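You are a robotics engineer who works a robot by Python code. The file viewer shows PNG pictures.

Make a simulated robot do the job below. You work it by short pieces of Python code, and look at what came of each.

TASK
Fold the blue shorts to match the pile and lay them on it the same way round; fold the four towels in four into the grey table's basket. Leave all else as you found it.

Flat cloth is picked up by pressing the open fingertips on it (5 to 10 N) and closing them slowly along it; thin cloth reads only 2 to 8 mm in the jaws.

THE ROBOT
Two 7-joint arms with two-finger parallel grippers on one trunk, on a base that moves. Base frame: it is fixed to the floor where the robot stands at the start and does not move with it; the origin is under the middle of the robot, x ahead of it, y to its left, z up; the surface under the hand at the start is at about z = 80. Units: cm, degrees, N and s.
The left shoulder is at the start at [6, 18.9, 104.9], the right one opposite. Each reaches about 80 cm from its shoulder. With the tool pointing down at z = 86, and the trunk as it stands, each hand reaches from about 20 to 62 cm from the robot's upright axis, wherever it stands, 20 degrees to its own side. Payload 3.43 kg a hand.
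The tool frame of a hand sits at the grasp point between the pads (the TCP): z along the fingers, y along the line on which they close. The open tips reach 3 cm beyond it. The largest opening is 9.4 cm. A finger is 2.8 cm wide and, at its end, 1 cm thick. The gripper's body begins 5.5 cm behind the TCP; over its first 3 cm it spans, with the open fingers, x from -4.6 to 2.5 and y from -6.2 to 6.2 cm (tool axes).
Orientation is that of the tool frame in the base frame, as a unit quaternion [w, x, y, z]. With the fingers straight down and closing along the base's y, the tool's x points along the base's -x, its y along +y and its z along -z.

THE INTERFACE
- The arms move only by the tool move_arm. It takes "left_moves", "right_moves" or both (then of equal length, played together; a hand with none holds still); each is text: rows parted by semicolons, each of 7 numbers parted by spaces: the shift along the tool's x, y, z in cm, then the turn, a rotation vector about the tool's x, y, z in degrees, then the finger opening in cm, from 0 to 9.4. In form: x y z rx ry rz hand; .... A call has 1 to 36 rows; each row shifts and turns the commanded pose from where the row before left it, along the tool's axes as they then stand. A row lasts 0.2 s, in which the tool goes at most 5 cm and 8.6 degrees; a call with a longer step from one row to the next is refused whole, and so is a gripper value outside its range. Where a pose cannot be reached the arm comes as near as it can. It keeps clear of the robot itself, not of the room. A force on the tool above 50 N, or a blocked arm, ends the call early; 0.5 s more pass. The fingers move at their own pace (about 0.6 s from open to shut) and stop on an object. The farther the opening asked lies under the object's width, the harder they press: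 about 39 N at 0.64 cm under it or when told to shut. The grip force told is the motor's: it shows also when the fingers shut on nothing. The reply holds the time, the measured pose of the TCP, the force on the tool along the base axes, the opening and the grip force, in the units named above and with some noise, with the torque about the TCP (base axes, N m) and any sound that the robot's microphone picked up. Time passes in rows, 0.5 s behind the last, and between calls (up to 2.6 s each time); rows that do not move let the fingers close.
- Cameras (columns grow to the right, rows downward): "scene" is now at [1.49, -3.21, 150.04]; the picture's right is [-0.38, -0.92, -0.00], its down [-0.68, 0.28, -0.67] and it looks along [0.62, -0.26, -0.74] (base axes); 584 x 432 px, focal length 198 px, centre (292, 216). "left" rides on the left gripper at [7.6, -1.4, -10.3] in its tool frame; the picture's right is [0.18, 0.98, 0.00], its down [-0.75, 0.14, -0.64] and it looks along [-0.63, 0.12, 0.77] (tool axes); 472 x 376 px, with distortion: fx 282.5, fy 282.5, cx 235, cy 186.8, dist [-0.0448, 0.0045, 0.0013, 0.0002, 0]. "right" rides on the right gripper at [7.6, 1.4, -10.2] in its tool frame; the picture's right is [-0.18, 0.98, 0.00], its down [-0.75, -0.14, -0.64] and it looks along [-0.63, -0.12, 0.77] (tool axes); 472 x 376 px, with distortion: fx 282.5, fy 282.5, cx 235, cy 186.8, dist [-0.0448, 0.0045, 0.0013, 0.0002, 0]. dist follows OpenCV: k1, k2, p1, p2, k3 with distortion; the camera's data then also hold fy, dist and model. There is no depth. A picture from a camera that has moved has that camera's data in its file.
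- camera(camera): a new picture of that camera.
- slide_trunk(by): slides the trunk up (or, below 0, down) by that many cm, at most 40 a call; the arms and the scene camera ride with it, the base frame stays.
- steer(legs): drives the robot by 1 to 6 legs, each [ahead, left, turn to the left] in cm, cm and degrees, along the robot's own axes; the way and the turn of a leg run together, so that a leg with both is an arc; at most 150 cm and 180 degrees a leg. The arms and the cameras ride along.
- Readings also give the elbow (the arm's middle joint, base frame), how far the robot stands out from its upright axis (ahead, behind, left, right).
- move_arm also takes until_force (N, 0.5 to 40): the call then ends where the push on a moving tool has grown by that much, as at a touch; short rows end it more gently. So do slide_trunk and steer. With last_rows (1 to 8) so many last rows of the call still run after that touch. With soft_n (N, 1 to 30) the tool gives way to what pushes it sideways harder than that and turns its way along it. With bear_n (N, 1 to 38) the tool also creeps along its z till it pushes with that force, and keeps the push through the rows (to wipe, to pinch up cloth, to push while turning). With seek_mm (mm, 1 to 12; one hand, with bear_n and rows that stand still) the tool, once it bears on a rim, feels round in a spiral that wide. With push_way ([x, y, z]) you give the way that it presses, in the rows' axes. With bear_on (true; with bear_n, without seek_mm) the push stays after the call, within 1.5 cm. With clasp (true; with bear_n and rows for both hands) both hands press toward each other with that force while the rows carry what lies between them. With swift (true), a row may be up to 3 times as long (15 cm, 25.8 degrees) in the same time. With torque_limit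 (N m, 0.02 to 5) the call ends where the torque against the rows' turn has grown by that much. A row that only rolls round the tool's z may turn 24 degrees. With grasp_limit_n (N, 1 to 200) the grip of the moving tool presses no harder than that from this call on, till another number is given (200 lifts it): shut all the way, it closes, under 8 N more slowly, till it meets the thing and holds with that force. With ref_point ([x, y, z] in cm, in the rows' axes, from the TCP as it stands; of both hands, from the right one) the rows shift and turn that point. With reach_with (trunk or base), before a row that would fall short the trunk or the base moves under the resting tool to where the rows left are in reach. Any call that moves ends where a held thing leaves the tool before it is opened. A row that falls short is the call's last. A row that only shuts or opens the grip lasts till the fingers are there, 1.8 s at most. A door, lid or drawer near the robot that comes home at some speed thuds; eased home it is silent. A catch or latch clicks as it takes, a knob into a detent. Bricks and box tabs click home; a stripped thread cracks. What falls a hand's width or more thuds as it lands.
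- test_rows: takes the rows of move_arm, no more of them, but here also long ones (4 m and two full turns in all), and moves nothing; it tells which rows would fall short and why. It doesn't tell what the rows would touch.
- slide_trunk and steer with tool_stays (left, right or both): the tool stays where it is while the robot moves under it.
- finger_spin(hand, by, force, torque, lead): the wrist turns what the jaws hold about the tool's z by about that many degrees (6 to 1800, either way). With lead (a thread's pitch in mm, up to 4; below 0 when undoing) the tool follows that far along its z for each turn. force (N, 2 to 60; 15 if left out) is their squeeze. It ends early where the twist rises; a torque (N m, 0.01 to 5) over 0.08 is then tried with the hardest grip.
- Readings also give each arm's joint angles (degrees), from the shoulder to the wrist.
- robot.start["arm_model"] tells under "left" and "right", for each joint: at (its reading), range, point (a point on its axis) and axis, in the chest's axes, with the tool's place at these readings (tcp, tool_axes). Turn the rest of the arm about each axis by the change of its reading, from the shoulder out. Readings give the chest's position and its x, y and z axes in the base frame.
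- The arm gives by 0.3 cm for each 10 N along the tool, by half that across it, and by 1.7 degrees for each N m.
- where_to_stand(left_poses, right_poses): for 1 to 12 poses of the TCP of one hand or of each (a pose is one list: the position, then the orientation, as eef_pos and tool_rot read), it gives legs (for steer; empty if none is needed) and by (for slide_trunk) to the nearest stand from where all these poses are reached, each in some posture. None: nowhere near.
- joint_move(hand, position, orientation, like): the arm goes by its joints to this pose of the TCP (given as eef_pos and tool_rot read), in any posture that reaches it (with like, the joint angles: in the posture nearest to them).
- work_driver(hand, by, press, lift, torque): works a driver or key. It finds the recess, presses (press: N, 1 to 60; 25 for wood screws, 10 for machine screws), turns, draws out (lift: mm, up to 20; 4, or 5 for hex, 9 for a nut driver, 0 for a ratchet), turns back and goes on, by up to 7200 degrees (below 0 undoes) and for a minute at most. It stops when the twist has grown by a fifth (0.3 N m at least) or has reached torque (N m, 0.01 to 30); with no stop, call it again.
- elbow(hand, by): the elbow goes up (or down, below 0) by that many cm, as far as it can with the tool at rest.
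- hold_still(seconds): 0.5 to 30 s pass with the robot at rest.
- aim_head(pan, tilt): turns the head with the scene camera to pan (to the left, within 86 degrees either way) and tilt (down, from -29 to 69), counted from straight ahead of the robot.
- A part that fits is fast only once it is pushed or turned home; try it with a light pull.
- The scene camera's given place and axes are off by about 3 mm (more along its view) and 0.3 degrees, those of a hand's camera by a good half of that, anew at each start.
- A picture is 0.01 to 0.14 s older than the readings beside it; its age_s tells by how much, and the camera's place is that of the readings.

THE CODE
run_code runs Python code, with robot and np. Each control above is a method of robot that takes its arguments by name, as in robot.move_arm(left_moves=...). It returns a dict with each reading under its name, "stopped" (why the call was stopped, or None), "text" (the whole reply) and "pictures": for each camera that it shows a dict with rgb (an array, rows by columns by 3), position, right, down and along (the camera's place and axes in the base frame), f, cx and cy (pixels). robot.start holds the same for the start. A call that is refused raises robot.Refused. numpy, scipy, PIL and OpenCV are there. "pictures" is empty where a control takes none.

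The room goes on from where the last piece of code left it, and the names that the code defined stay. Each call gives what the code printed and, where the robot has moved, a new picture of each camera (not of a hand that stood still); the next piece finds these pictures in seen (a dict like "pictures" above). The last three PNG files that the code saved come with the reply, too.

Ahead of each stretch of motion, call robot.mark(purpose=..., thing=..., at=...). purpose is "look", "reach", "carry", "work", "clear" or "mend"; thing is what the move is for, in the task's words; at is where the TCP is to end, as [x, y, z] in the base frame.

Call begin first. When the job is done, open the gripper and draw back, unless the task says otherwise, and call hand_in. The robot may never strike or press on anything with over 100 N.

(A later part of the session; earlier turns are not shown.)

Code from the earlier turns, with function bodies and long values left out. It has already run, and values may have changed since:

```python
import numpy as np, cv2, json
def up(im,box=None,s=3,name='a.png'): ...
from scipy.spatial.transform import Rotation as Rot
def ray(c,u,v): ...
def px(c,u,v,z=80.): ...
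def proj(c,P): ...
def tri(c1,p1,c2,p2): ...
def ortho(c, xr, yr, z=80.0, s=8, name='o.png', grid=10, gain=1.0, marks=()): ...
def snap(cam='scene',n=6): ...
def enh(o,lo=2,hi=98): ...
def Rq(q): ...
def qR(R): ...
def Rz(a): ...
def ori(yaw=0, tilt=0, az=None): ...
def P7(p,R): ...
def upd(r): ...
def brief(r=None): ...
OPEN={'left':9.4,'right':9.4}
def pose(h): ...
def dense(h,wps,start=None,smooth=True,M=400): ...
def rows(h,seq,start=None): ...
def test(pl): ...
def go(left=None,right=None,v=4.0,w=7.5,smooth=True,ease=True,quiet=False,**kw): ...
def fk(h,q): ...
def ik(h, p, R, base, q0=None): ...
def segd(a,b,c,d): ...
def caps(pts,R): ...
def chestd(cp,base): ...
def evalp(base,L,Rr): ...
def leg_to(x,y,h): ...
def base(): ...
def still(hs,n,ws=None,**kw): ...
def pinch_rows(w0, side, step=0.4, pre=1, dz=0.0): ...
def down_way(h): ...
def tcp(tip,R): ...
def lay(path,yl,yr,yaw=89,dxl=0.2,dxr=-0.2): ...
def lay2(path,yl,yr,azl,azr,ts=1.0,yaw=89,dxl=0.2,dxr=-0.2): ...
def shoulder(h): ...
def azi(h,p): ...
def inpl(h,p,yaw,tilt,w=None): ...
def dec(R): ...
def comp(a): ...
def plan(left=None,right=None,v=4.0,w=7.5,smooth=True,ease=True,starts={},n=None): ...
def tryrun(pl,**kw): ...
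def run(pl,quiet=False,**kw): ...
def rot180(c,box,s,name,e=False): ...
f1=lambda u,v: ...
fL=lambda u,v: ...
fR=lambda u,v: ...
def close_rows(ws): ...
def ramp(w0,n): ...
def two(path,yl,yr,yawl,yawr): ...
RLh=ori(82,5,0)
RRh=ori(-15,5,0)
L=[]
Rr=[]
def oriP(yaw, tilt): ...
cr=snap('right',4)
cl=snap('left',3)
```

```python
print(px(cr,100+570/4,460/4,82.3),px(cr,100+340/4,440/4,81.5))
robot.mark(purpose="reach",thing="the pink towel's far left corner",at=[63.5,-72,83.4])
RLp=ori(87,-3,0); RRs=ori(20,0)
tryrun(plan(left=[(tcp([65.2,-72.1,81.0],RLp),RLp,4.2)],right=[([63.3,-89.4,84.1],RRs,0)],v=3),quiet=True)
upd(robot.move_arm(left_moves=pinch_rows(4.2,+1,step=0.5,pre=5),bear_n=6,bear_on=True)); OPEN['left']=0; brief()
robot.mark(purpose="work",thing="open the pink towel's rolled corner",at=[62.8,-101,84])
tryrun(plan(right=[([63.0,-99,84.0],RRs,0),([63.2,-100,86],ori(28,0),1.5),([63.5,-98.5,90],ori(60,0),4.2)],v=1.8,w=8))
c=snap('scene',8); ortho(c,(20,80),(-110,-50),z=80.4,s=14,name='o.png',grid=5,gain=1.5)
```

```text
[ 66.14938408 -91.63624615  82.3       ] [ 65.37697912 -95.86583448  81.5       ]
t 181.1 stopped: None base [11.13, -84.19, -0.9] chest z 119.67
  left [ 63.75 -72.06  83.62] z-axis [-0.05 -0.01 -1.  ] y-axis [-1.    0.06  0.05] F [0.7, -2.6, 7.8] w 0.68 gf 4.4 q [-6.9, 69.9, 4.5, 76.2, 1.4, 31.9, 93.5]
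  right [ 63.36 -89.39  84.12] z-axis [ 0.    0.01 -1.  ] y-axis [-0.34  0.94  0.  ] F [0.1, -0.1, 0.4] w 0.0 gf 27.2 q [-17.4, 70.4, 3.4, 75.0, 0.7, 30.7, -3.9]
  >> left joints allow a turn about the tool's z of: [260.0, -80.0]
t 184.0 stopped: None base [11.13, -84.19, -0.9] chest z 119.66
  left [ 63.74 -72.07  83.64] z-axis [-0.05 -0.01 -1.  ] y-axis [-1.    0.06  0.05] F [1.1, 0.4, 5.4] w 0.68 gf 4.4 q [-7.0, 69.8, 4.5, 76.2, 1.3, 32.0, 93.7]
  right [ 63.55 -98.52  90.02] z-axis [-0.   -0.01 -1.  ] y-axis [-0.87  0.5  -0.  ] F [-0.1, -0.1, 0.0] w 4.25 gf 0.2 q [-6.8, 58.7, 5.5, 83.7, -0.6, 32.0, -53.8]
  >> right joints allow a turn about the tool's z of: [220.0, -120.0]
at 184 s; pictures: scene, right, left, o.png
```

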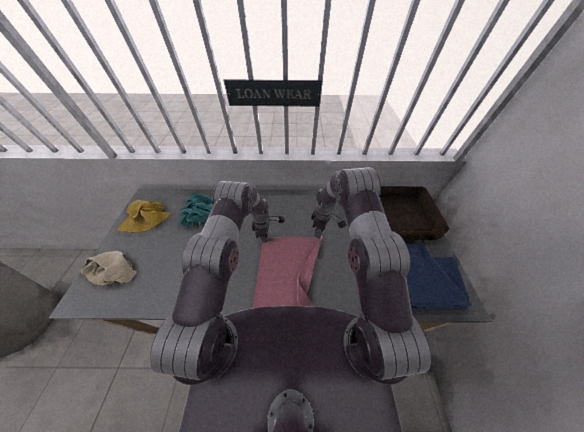

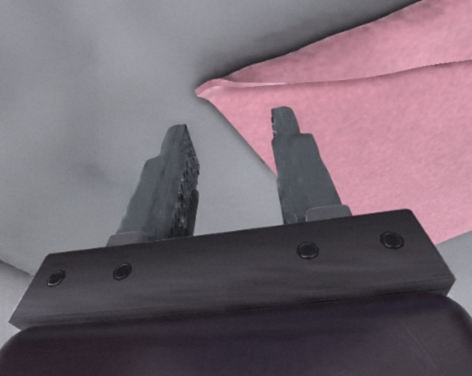

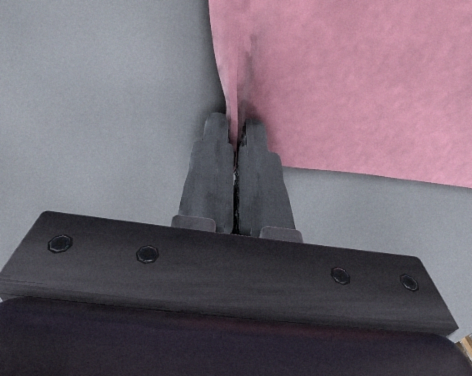

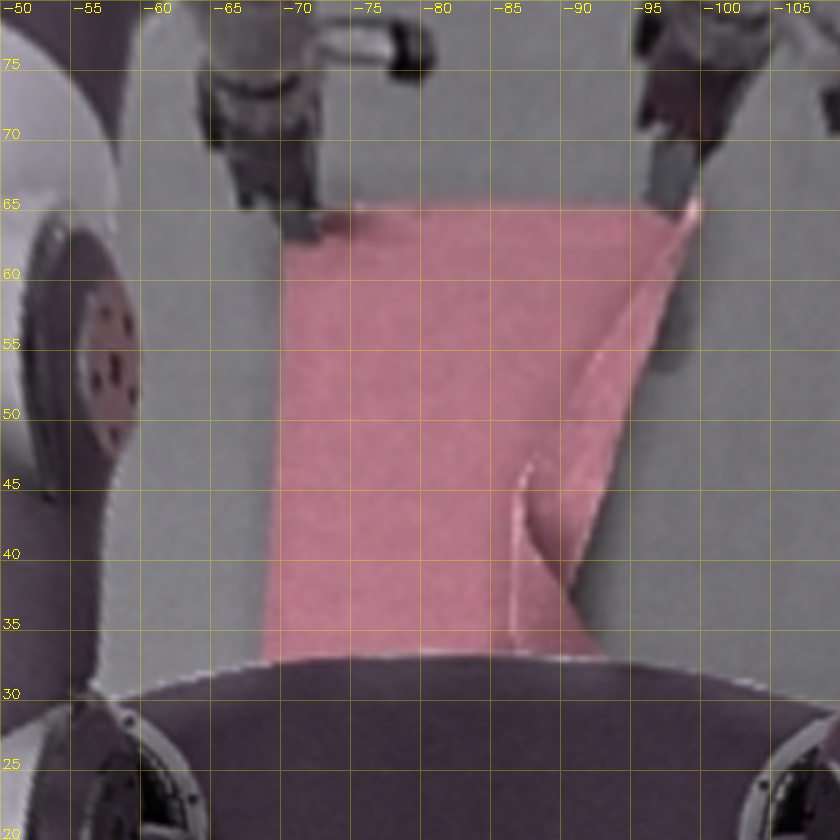

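```python
cr=snap('right',4); c=snap('scene',16)
up(enh(cr['rgb'][0:240,150:472]),None,4,'b.png'); up(enh(c['rgb'][225:265,295:335]),None,20,'a.png')
for z in (80.4,81.5,82.5): print(z,px(cr,197,92,z).round(1),px(cr,272,172,z).round(1),px(cr,300,83,z).round(1),px(c,321.5,236,z).round(1))
```

```text
80.4 [  65.5 -100.3   80.4] [ 65.6 -90.9  80.4] [ 59.5 -96.   80.4] [ 65.5 -99.7  80.4]
81.5 [  65.1 -100.5   81.5] [ 65.2 -91.6  81.5] [ 59.5 -96.5  81.5] [ 64.8 -99.5  81.5]
82.5 [  64.8 -100.7   82.5] [ 64.9 -92.3  82.5] [ 59.4 -96.9  82.5] [ 64.2 -99.3  82.5]
at 184 s; pictures: b.png, a.png
```

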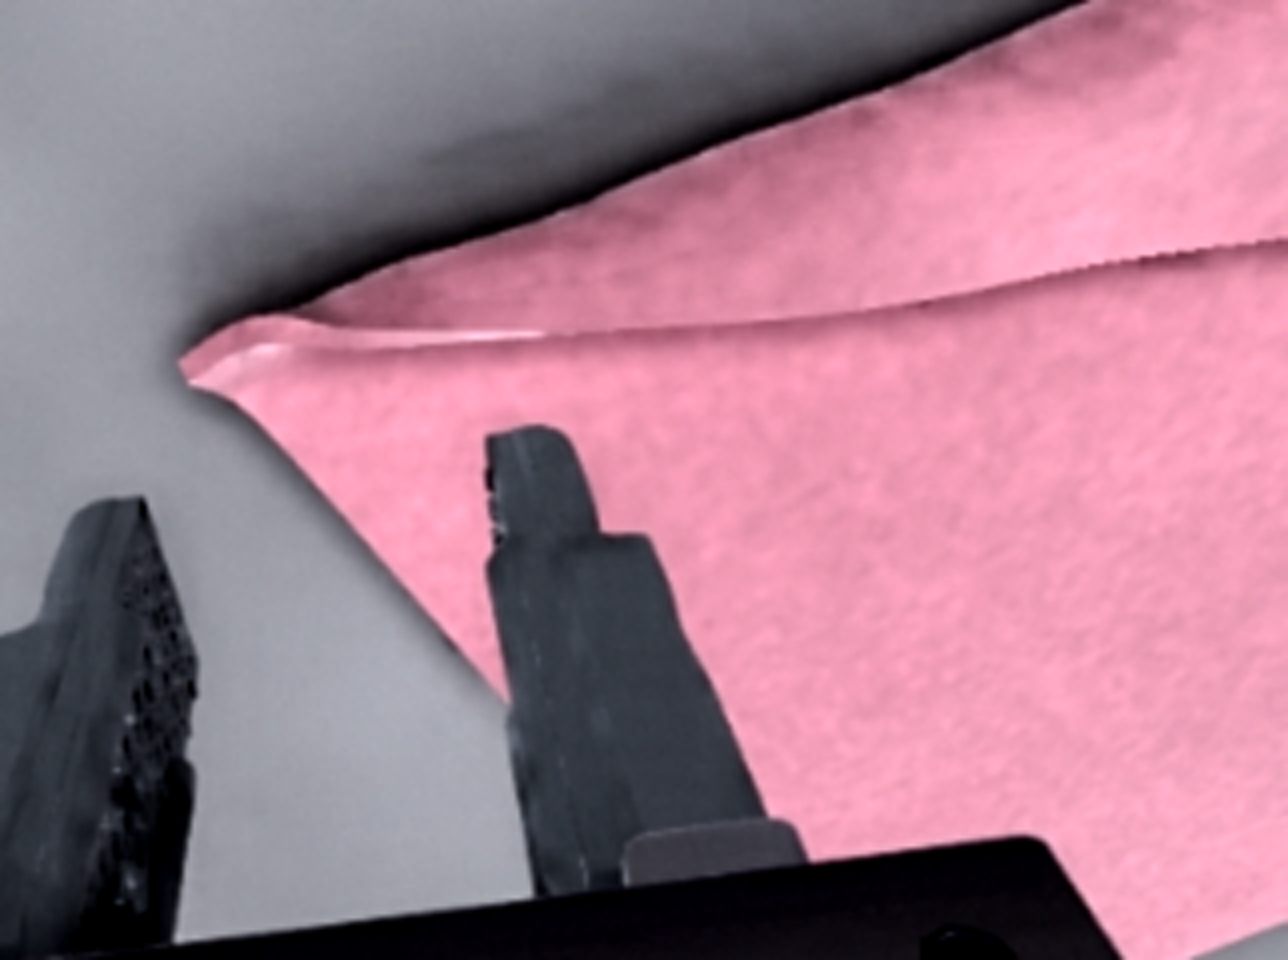

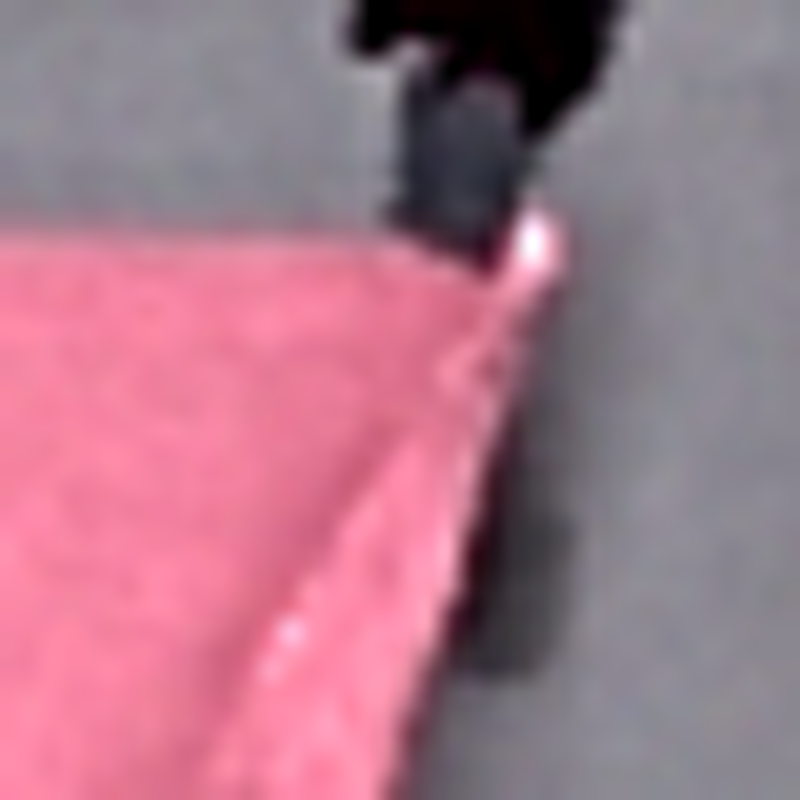

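```python
robot.mark(purpose="reach",thing="the pink towel's far right corner",at=[62,-99,83.5])
RRp=ori(87,-3,0)
if tryrun(plan(right=[(tcp([63.7,-95,83],RRp),RRp,4.2),(tcp([63.7,-95.3,81.0],RRp),RRp,4.2),(tcp([63.6,-99,80.85],RRp),RRp,4.2)],v=2,w=8),quiet=True):
    upd(robot.move_arm(right_moves=pinch_rows(4.2,+1,step=0.5,pre=4),bear_n=6)); OPEN['right']=0; brief()
```

```text
t 188.8 stopped: None base [11.13, -84.19, -0.9] chest z 119.66
  left [ 63.71 -72.06  83.64] z-axis [-0.05 -0.01 -1.  ] y-axis [-1.    0.06  0.05] F [1.5, -0.4, 5.2] w 0.68 gf 5.0 q [-6.9, 69.8, 4.6, 76.2, 1.4, 31.9, 93.5]
  right [ 62.04 -98.88  83.53] z-axis [-0.05  0.   -1.  ] y-axis [-1.    0.05  0.05] F [1.4, -0.3, 7.3] w 0.68 gf 9.4 q [-6.2, 66.8, 8.2, 78.1, 0.8, 29.5, -82.3]
  >> right joints allow a turn about the tool's z of: [250.0, -90.0]
at 189 s; pictures: scene, right
```

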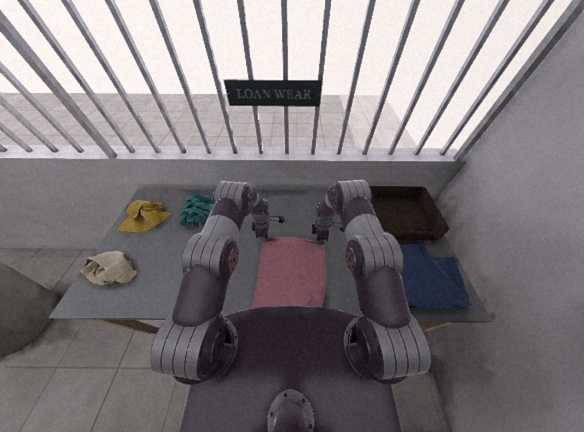

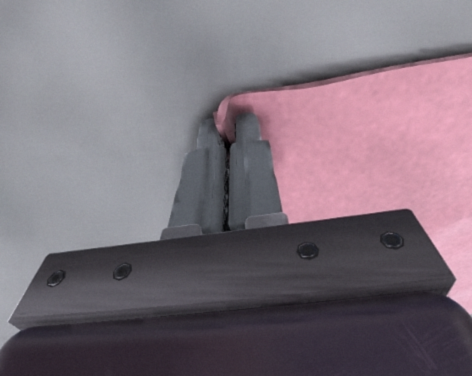

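```python
robot.mark(purpose="work",thing="fold the pink towel in half",at=[65,-72,101])
def two2(path,pl_,pr_,yawl,yawr):
    # path rows: dx, z, lean; pl_, pr_: xy of each tip for dx=0
    L=[];Rr=[]
    for x,z,tl in path:
        R=ori(yawl,tl,0); L.append((tcp([pl_[0]+x,pl_[1],z],R),R)); R=ori(yawr,tl,0); Rr.append((tcp([pr_[0]+x,pr_[1],z],R),R))
    return L,Rr
L,Rr=two2([(64.5,85,0),(69.5,93,10),(68,99,12)],(0.4,-72.1),(-0.4,-98.9),88,88)
if tryrun(plan(left=L,right=Rr,v=2.8,w=7)):
    c=snap('scene',8); ortho(c,(25,85),(-115,-55),z=80.4,s=14,name='o.png',grid=5,gain=1.5)
```

```text
t 191.2 stopped: None base [11.13, -84.19, -0.9] chest z 119.66
  left [ 67.78 -72.13 101.66] z-axis [ 0.2   0.   -0.98] y-axis [-0.98  0.03 -0.2 ] F [-0.3, 0.0, -0.5] w 0.4 gf 39.1 q [-7.5, 44.7, 2.7, 89.2, -3.9, 31.8, 99.5]
  right [ 66.99 -98.87 101.65] z-axis [ 0.2  -0.   -0.98] y-axis [-0.98  0.03 -0.2 ] F [0.1, 0.4, -0.4] w 0.59 gf 6.2 q [-6.4, 42.7, 5.3, 89.1, -2.2, 31.1, -80.8]
  >> left joints allow a turn about the tool's z of: [270.0, -70.0]
  >> right joints allow a turn about the tool's z of: [250.0, -90.0]
at 191 s; pictures: scene, right, left, o.png
```

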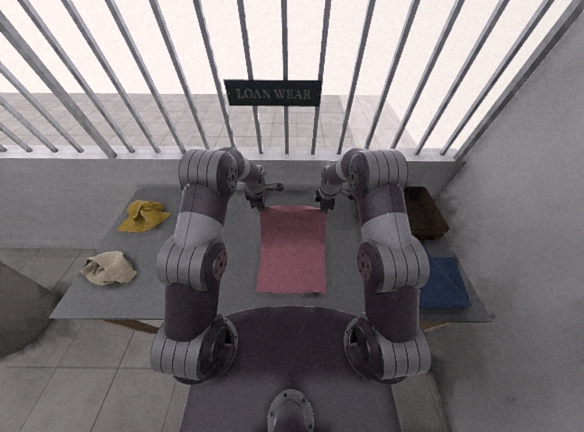

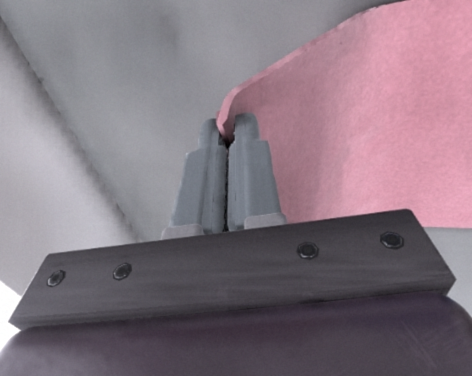

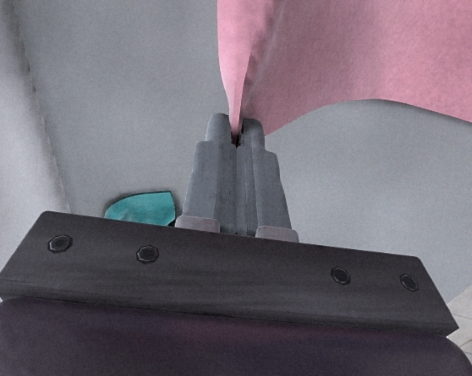

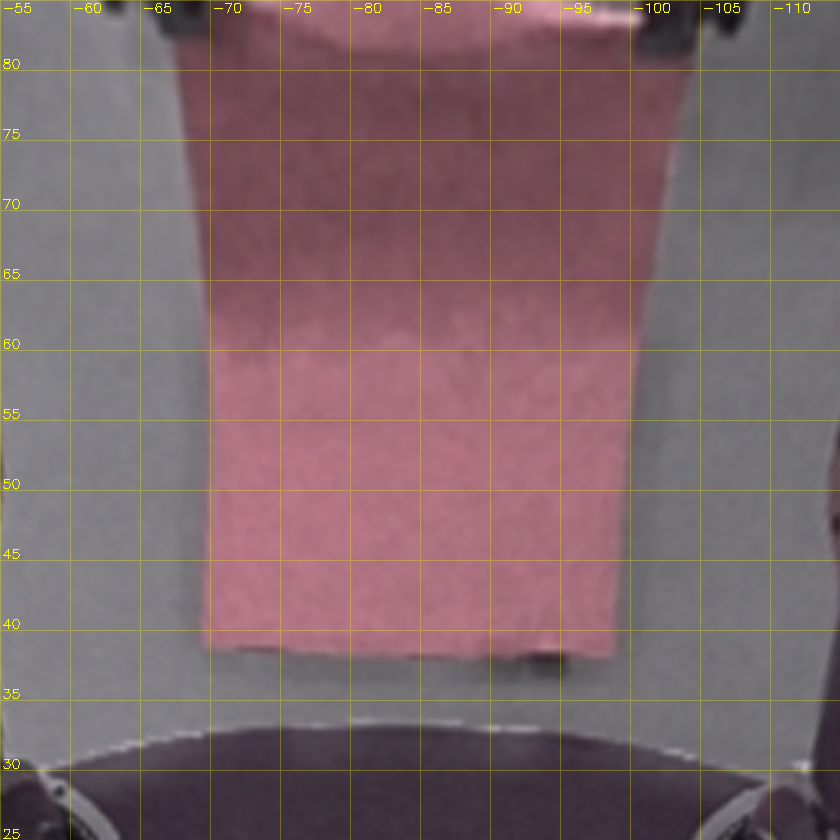

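```python
upd(robot.steer(legs=[leg_to(3,-84.2,-0.9)])); brief()
c=snap('scene',6); ortho(c,(25,85),(-115,-55),z=80.4,s=14,name='b.png',grid=5,gain=1.5)
L,Rr=two2([(52.5,94.5,8),(46,88.5,4),(42.2,82.6,2)],(0.35,-70.9),(-0.35,-97.7),88,88)
pl=plan(left=L,right=Rr,v=2.5,w=7); print(test(pl))
```

```text
t 193.1 stopped: None base [3.32, -84.28, -0.9] chest z 119.67
  left [ 59.55 -72.12 101.63] z-axis [ 0.2   0.   -0.98] y-axis [-0.98  0.03 -0.2 ] F [0.4, 0.0, -0.1] w 0.4 gf 39.3 q [-7.5, 44.8, 2.7, 89.0, -3.8, 31.8, 99.5]
  right [ 58.68 -98.87 101.61] z-axis [ 0.21  0.   -0.98] y-axis [-0.98  0.03 -0.21] F [0.4, 0.6, -0.2] w 0.59 gf 5.9 q [-6.4, 42.7, 5.5, 89.3, -2.3, 30.6, -80.7]
every row is in reach
at 194 s; pictures: scene, right, left, b.png
```

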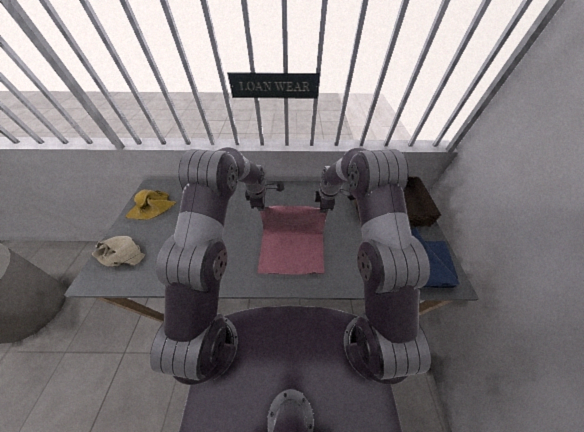

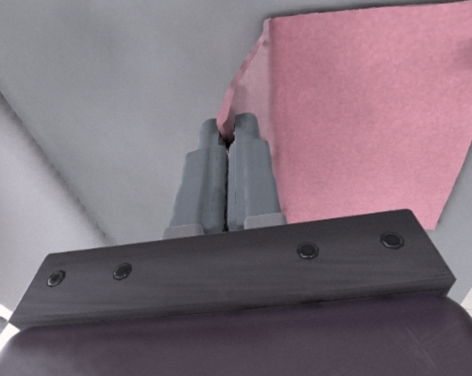

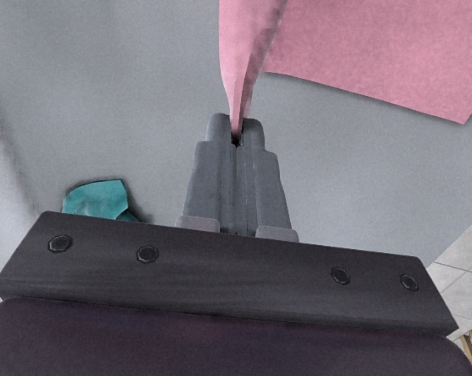

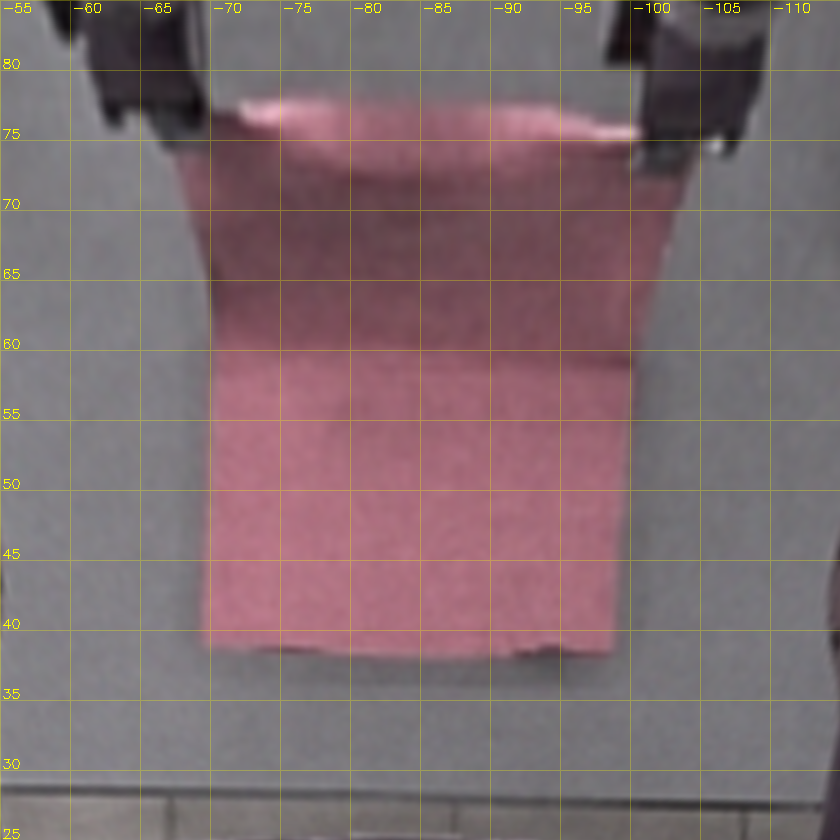

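```python
robot.mark(purpose="work",thing="fold the pink towel in half",at=[42.3,-70.9,85.3])
L,Rr=two2([(52.5,94.5,8),(46,88.5,4),(41.9,82.3,1)],(0.35,-70.9),(-0.35,-97.7),88,88)
run(plan(left=L,right=Rr,v=2.5,w=7))
c=snap('scene',6); ortho(c,(25,85),(-115,-55),z=80.8,s=14,name='b.png',grid=5,gain=1.5)
```

```text
t 196.6 stopped: None base [3.34, -84.28, -0.9] chest z 119.68
  left [ 42.19 -70.88  85.39] z-axis [ 0.02 -0.   -1.  ] y-axis [-1.    0.03 -0.02] F [0.2, -0.3, -0.1] w 0.4 gf 38.8 q [-8.6, 46.9, 22.8, 107.0, -7.2, 1.9, 104.8]
  right [ 41.48 -97.76  85.33] z-axis [ 0.02 -0.   -1.  ] y-axis [-1.    0.04 -0.02] F [0.2, 0.7, 0.2] w 0.59 gf 6.6 q [-10.6, 46.1, 24.5, 106.0, -6.6, 2.3, -71.7]
  >> left joints allow a turn about the tool's z of: [360.0, -70.0]
  >> right joints allow a turn about the tool's z of: [250.0, -250.0]
at 197 s; pictures: scene, right, left, b.png
```

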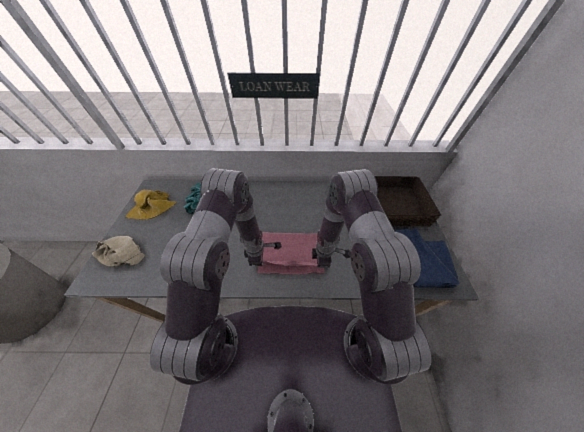

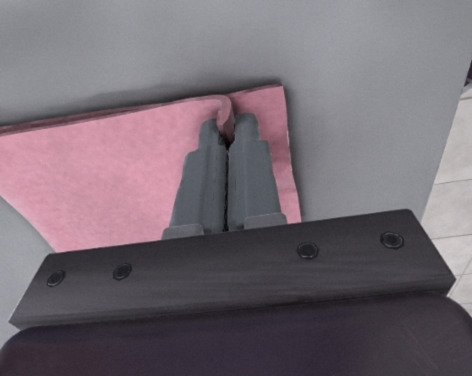

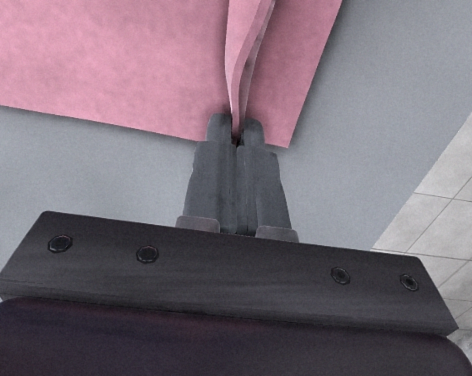

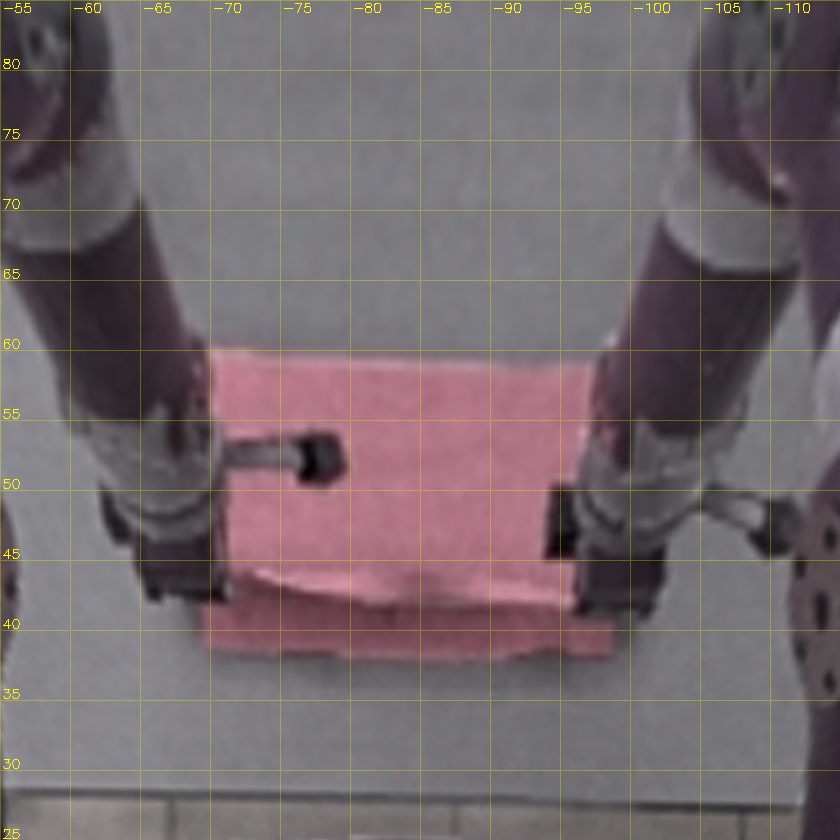

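```python
robot.mark(purpose="clear",thing="the half-folded pink towel",at=[44,-62,100])
pL,RL_=pose('left'); pR,RR_=pose('right')
a=plan(left=[(pL+[-0.8,0,4],ori(86,-3,0),6),([44,-64,97],ori(45,-2,0),6),([47,-60,103],ori(0,0),6)],right=[(pR+[-0.8,0,4],ori(86,-3,0),6),([45,-93,95],ori(45,-2,0),7),([48,-85,93],ori(-1.5,0),8)],v=4,w=8.3)
a['left']=[(pL,RL_,3),(pL+[-0.3,0,0.2],RL_,6),(pL+[-0.6,0,0.5],RL_,6)]+[(p,R,max(6,w)) for p,R,w in a['left'][1:]]
a['right']=[(pR,RR_,3),(pR+[-0.3,0,0.2],RR_,6),(pR+[-0.6,0,0.5],RR_,6)]+[(p,R,max(6,w)) for p,R,w in a['right'][1:]]
tryrun(a)
c=snap('scene',6); ortho(c,(25,85),(-115,-55),z=80.8,s=14,name='b.png',grid=5,gain=1.5)
cr=snap('right',3); ortho(cr,(34,64),(-104,-64),z=80.8,s=20,name='o.png',grid=2,gain=1.1)
```

```text
Traceback (most recent call last):
  File "code80", line 7, in <module>
    tryrun(a)
    ~~~~~~^^^
  File "code55", line 33, in tryrun
    if t.startswith('every'): run(pl,**kw); return True
                              ~~~^^^^^^^^^
  File "code58", line 7, in run
    r=upd(robot.move_arm(**{h+'_moves':'; '.join(x[i:i+m]) for h,x in rr.items()},**kw))
          ~~~~~~~~~~~~~~^^^^^^^^^^^^^^^^^^^^^^^^^^^^^^^^^^^^^^^^^^^^^^^^^^^^^^^^^^^^^^^
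Refused: row 4 steps farther than a row can; nothing moved
at 197 s; pictures: scene
```

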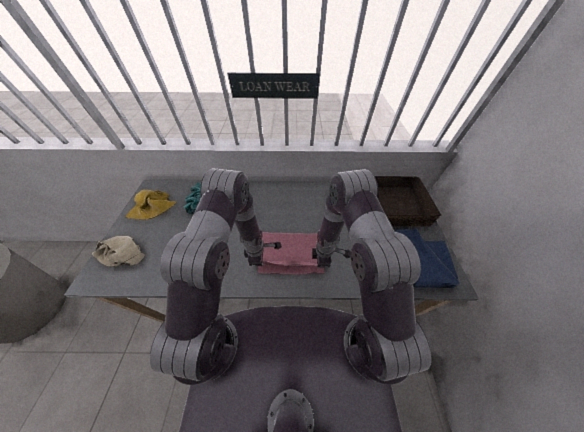

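```python
def release_plan(spec,shift={},w_open=6,v=4,w=8.3):
    # open the jaws over three rows (drifting by shift), then flow on along the waypoints
    st={};pre={};old=dict(OPEN)
    for h in spec:
        p,R=pose(h); d=np.array(shift.get(h,[0,0,0.4]),float)
        pre[h]=[(p,R,w_open/2),(p+d/2,R,w_open),(p+d,R,w_open)]; st[h]=(p+d,R); OPEN[h]=w_open
    a=plan(left=spec.get('left'),right=spec.get('right'),v=v,w=w,starts=st); OPEN.update(old)
    return {h:pre[h]+a[h] for h in spec}
a=release_plan(dict(left=[(pL+[-0.8,0,4],ori(86,-3,0),6),([44,-64,97],ori(45,-2,0),6),([47,-60,103],ori(0,0),6)],right=[(pR+[-0.8,0,4],ori(86,-3,0),6),([45,-93,95],ori(45,-2,0),7),([48,-85,93],ori(-1.5,0),8)]),shift=dict(left=[-0.6,0,0.5],right=[-0.6,0,0.5]))
tryrun(a)
c=snap('scene',6); ortho(c,(25,85),(-115,-55),z=80.8,s=14,name='b.png',grid=5,gain=1.5)
cr=snap('right',3); ortho(cr,(34,64),(-104,-64),z=80.8,s=20,name='o.png',grid=2,gain=1.1)
```

```text
t 201.2 stopped: None base [3.34, -84.28, -0.9] chest z 119.66
  left [ 47.09 -60.11 103.02] z-axis [-0. -0. -1.] y-axis [ 0.  1. -0.] F [0.4, 0.4, -0.1] w 6.01 gf 0.0 q [9.0, 28.6, 9.0, 108.5, 0.3, 33.9, -8.5]
  right [ 47.97 -84.96  93.02] z-axis [ 0.   -0.01 -1.  ] y-axis [ 0.02  1.   -0.01] F [0.0, 0.1, 0.1] w 8.0 gf 0.1 q [-26.0, 47.4, 11.5, 92.3, -0.6, 28.7, 26.8]
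  >> left joints allow a turn about the tool's z of: [160.0, -180.0]
  >> right joints allow a turn about the tool's z of: [140.0, -200.0]
at 201 s; pictures: scene, right, left, b.png, o.png
```

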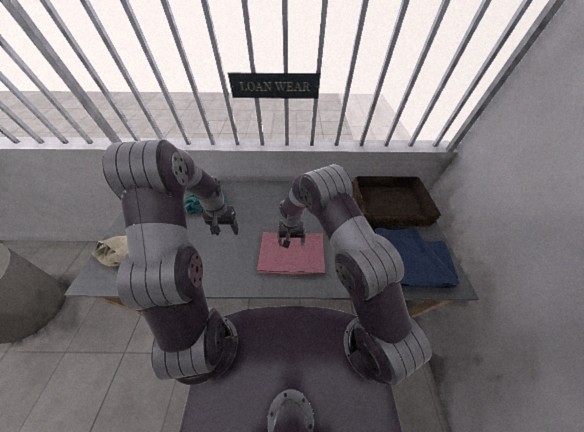

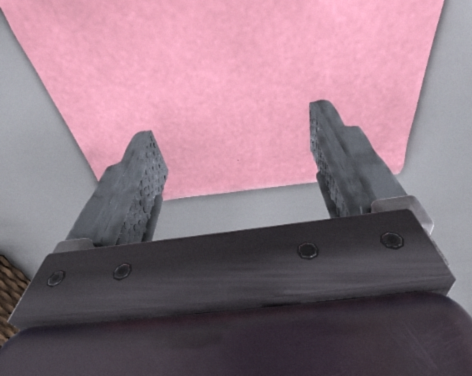

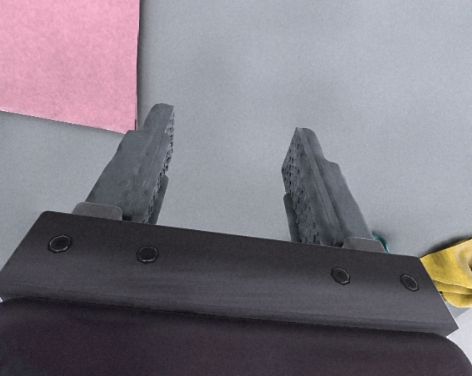

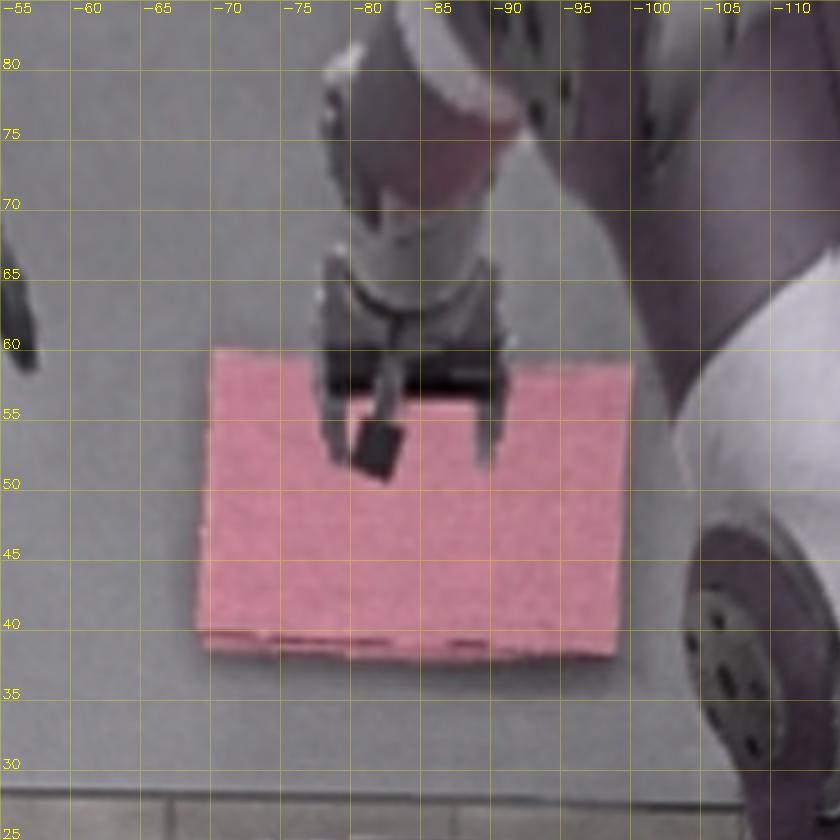

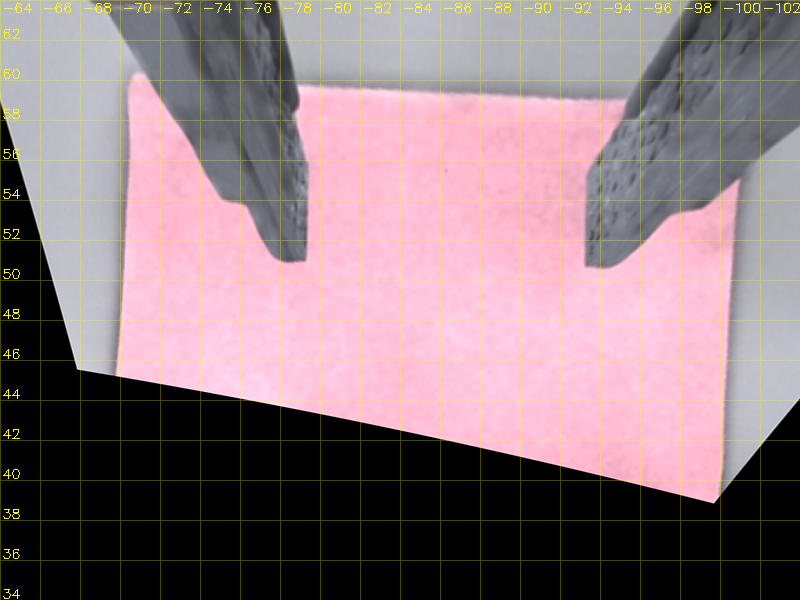

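```python
robot.mark(purpose="reach",thing="the pink towel's middle line",at=[48.2,-85.3,83.9])
Rp=oriP(-2.5,10)
if tryrun(plan(right=[(tcp([48.7,-85.3,81.5],Rp),Rp,8.2)],v=3),quiet=True):
    upd(robot.move_arm(right_moves=pinch_rows(8.2,0,step=0.5,pre=5),bear_n=7,push_way=down_way('right'))); OPEN['right']=0; brief()
    robot.mark(purpose="work",thing="fold the pink towel in four",at=[48.2,-85.3,101])
    tryrun(plan(right=[(tcp([48.7,-85.3,97],Rp),Rp)],v=2.5))
    c=snap('scene',8); up(enh(c['rgb'][180:300,230:350],1,95),None,8,'a.png'); cl=snap('left',3)
```

```text
t 208.7 stopped: stopped in row 17 (right hand): the held thing left the tool; the commanded pose is now the measured one base [3.34, -84.28, -0.9] chest z 119.66
  left [ 47.08 -60.06 102.98] z-axis [-0. -0. -1.] y-axis [ 0.  1. -0.] F [0.2, 0.3, -0.3] w 6.01 gf 0.1 q [9.0, 28.6, 9.0, 108.5, 0.3, 33.9, -8.5]
  right [ 48.13 -85.13  84.19] z-axis [ 0.17 -0.   -0.99] y-axis [0.05 1.   0.01] F [0.5, 0.3, 2.9] w 2.05 gf 2.5 q [-27.6, 53.1, 24.1, 86.0, -28.9, 9.1, 57.8]
  >> right joints allow a turn about the tool's z of: [130.0, -240.0]
  >> stopped in row 17 (right hand): the held thing left the tool; the commanded pose is now the measured one
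t 210.7 stopped: None base [3.34, -84.28, -0.9] chest z 119.66
  left [ 47.09 -60.07 102.97] z-axis [-0. -0. -1.] y-axis [ 0.  1. -0.] F [0.1, 0.4, -0.3] w 6.01 gf 0.2 q [9.0, 28.7, 9.0, 108.5, 0.3, 33.9, -8.5]
  right [ 48.17 -85.26  99.83] z-axis [ 0.17 -0.01 -0.99] y-axis [ 0.04  1.   -0.  ] F [0.5, 0.4, -0.7] w 0.99 gf 39.2 q [-27.6, 33.4, 13.8, 100.7, -11.9, 23.8, 39.6]
  >> right joints allow a turn about the tool's z of: [130.0, -210.0]
at 212 s; pictures: scene, right, a.png
```

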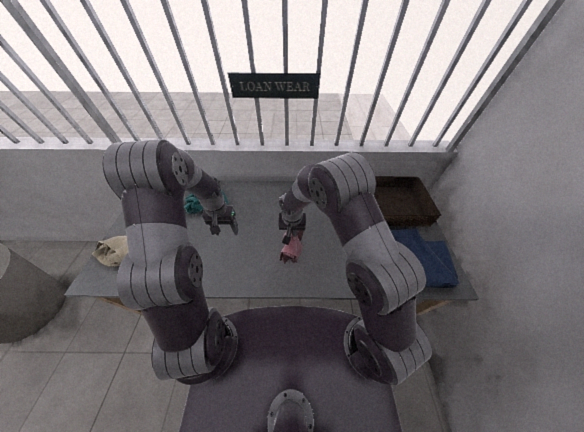

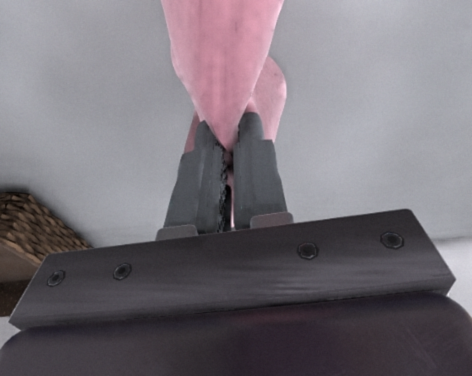

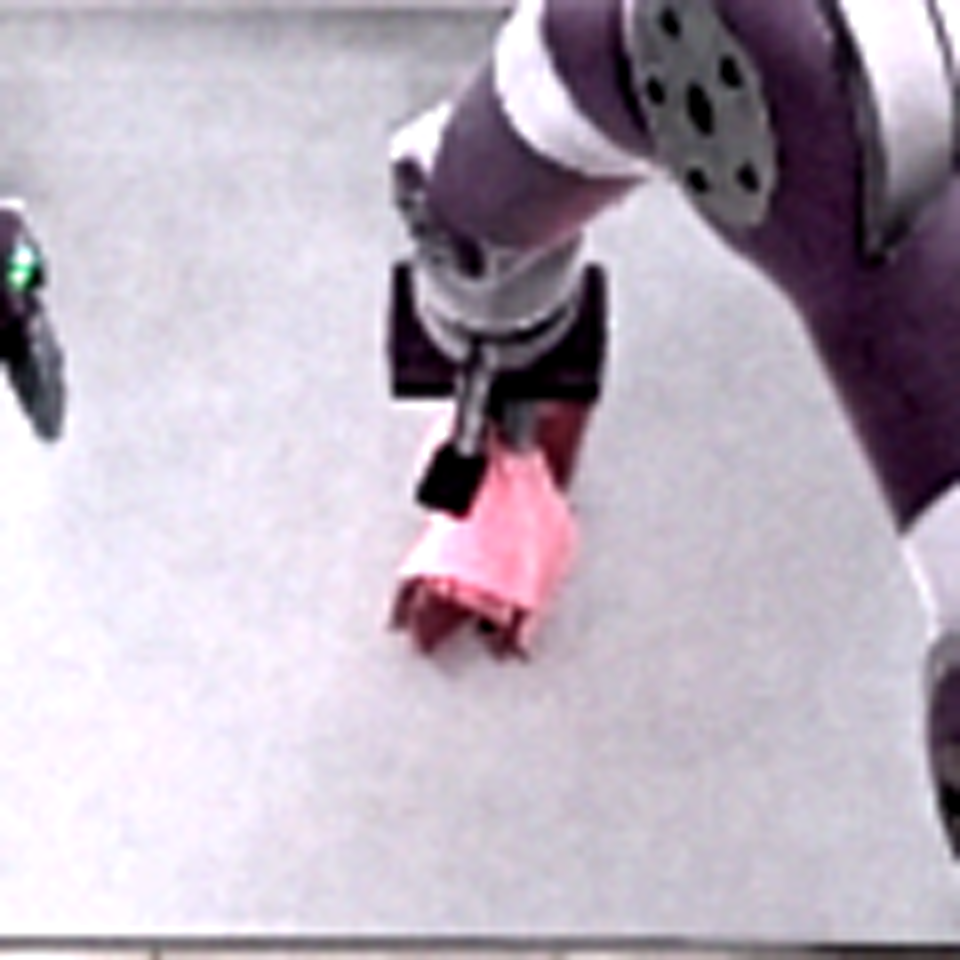

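```python
robot.mark(purpose="carry",thing="the folded pink towel to the basket",at=[66,-128,110])
if tryrun(plan(right=[(tcp([54,-90,107.5],Rp),Rp)],v=3.5),quiet=True):
    upd(robot.steer(legs=[leg_to(16,-122,-0.8)])); brief()
    c=snap('scene',10); cr=snap('right',3); cl=snap('left',3)
    ortho(c,(50,105),(-170,-110),z=90.5,s=14,name='o.png',grid=5,gain=2.0)
    up(np.clip(cl['rgb']*1.4,0,255).astype(np.uint8),None,2,'a.png')
```

```text
t 216.0 stopped: None base [15.55, -121.78, -0.6] chest z 119.66
  left [ 59.64 -97.47 102.95] z-axis [-0. -0. -1.] y-axis [-0.  1. -0.] F [0.0, 0.5, 0.0] w 6.01 gf 0.1 q [9.0, 28.6, 9.0, 108.5, 0.3, 33.9, -8.5]
  right [  66.18 -127.39  110.43] z-axis [ 0.18 -0.01 -0.98] y-axis [ 0.04  1.   -0.  ] F [0.2, 0.3, -0.9] w 0.99 gf 39.2 q [-18.9, 29.0, 5.5, 93.6, -5.4, 42.2, 24.2]
at 217 s; pictures: scene, right, left, o.png, a.png
```

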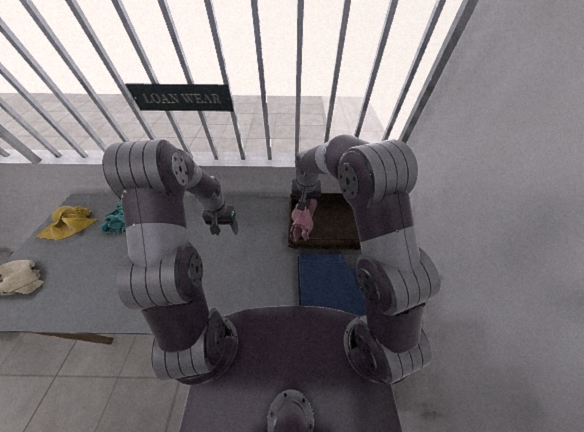

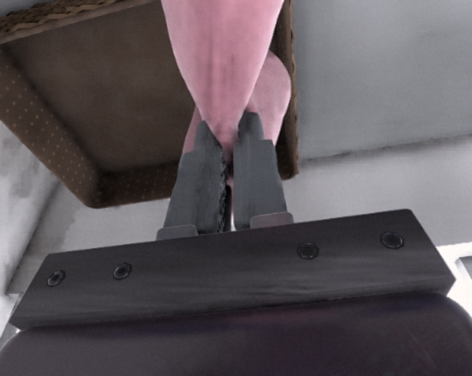

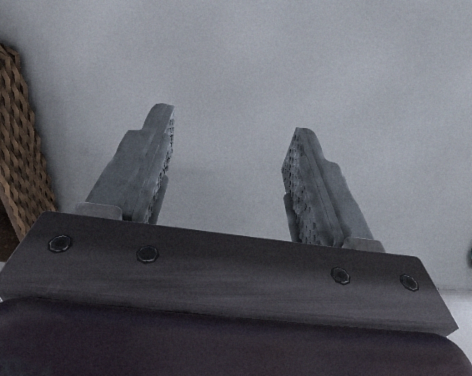

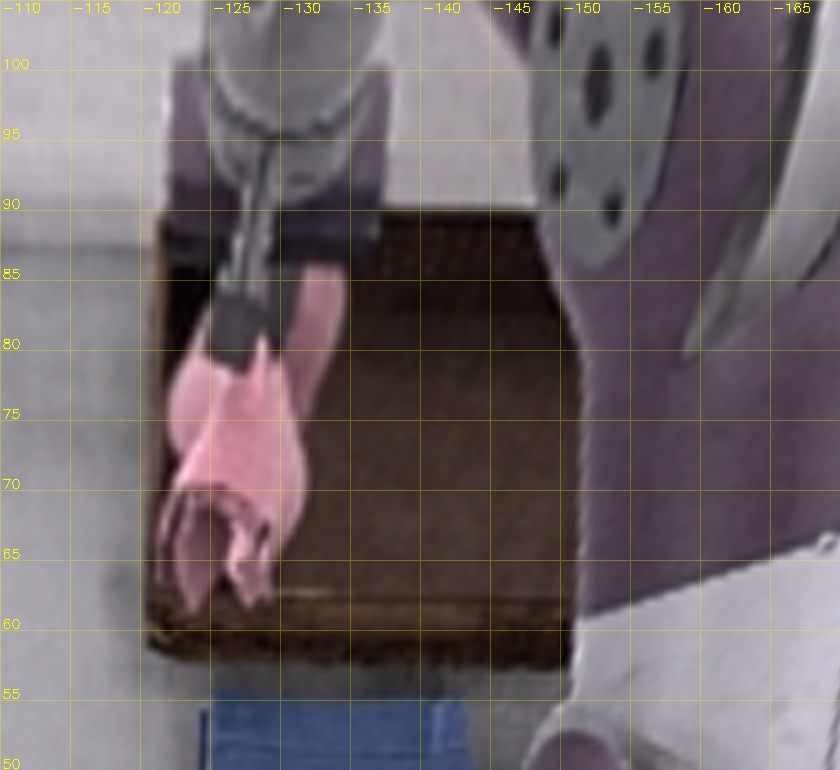

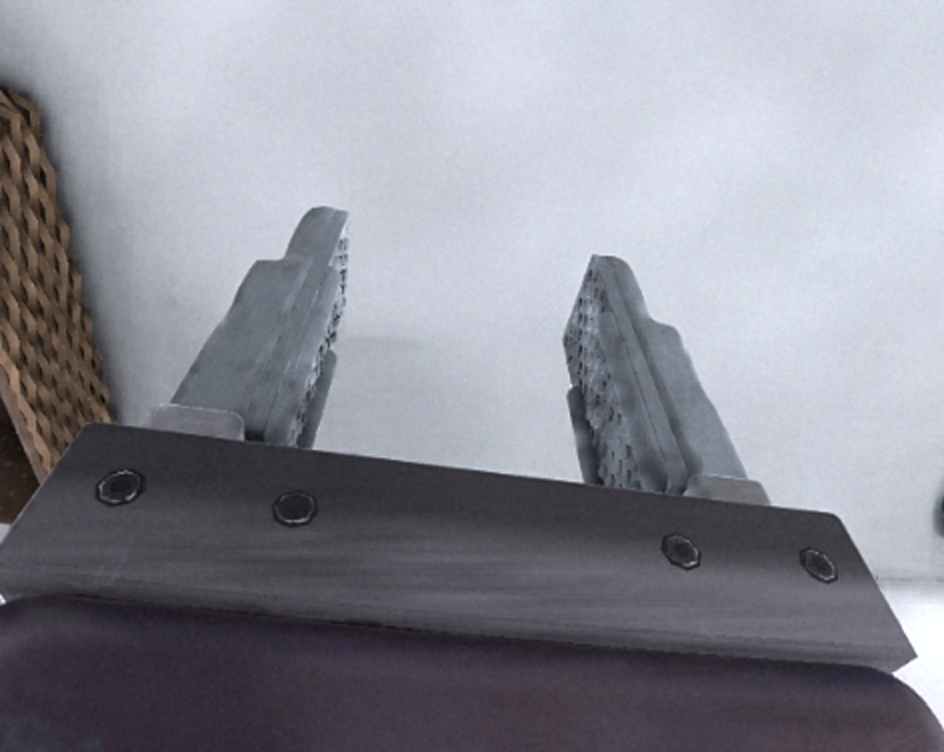

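```python
ortho(cr,(55,100),(-165,-115),z=81,s=16,name='o.png',grid=5,gain=2.0)
ortho(cr,(55,100),(-165,-115),z=90.5,s=16,name='b.png',grid=5,gain=2.0)
```

```text
at 217 s; pictures: o.png, b.png
```

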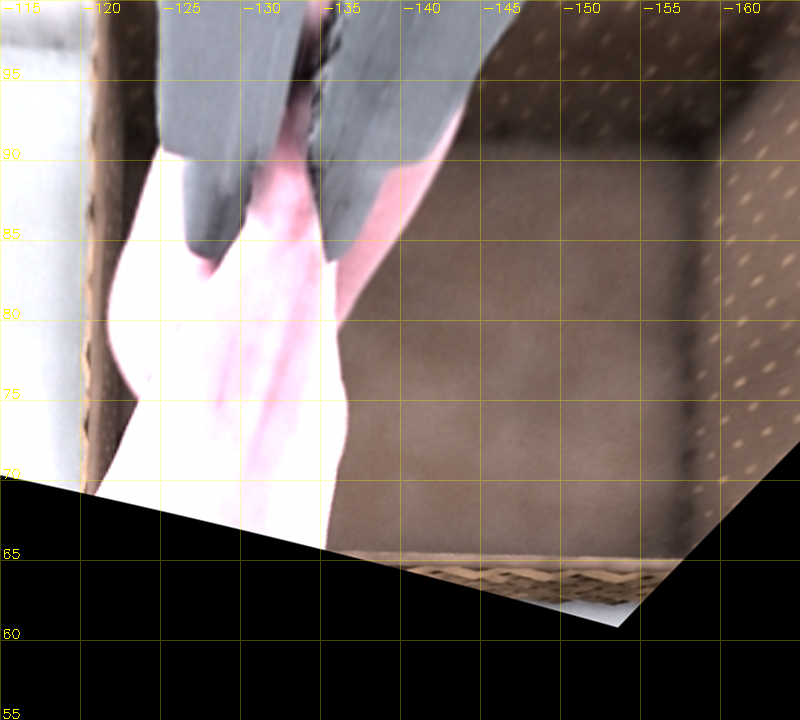

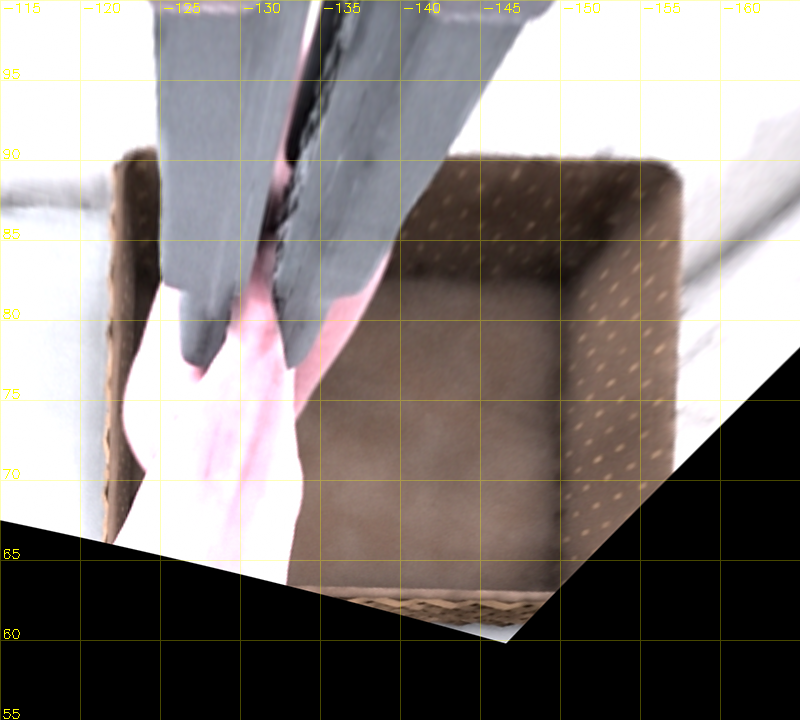

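```python
def Rx(a): return Rot.from_euler('x',a,degrees=True).as_matrix()
Rb=oriP(-1,10); print((Rx(-35)@Rb)[:,2])
robot.mark(purpose="carry",thing="lay the pink towel in the basket",at=[76,-140,88])
W=[(tcp(p,Rx(-r)@Rb),Rx(-r)@Rb) for p,r in (([75.5,-143,106.5],18),([76.7,-149.5,100],33),([76.7,-149.3,96],36),([76.7,-146,91.5],38))]
if tryrun(plan(right=W,v=3,w=7)):
    c=snap('scene',10); up(enh(c['rgb'][160:280,260:400],1,95),None,7,'a.png')
```

```text
[ 0.17362173 -0.56734503 -0.80496902]
t 220.0 stopped: None base [15.56, -121.79, -0.6] chest z 119.67
  left [ 59.6  -97.44 102.97] z-axis [ 0. -0. -1.] y-axis [-0.  1. -0.] F [0.2, 0.5, 0.2] w 6.01 gf 0.1 q [9.1, 28.5, 9.0, 108.7, 0.3, 33.8, -8.6]
  right [  76.18 -144.11   93.85] z-axis [ 0.17 -0.6  -0.78] y-axis [ 0.02  0.79 -0.61] F [0.1, 0.2, -1.7] w 0.87 gf 39.3 q [-10.6, 65.3, 9.1, 62.2, -52.1, 52.4, 44.1]
  >> right joints allow a turn about the tool's z of: [130.0, -210.0]
at 220 s; pictures: scene, right, a.png
```

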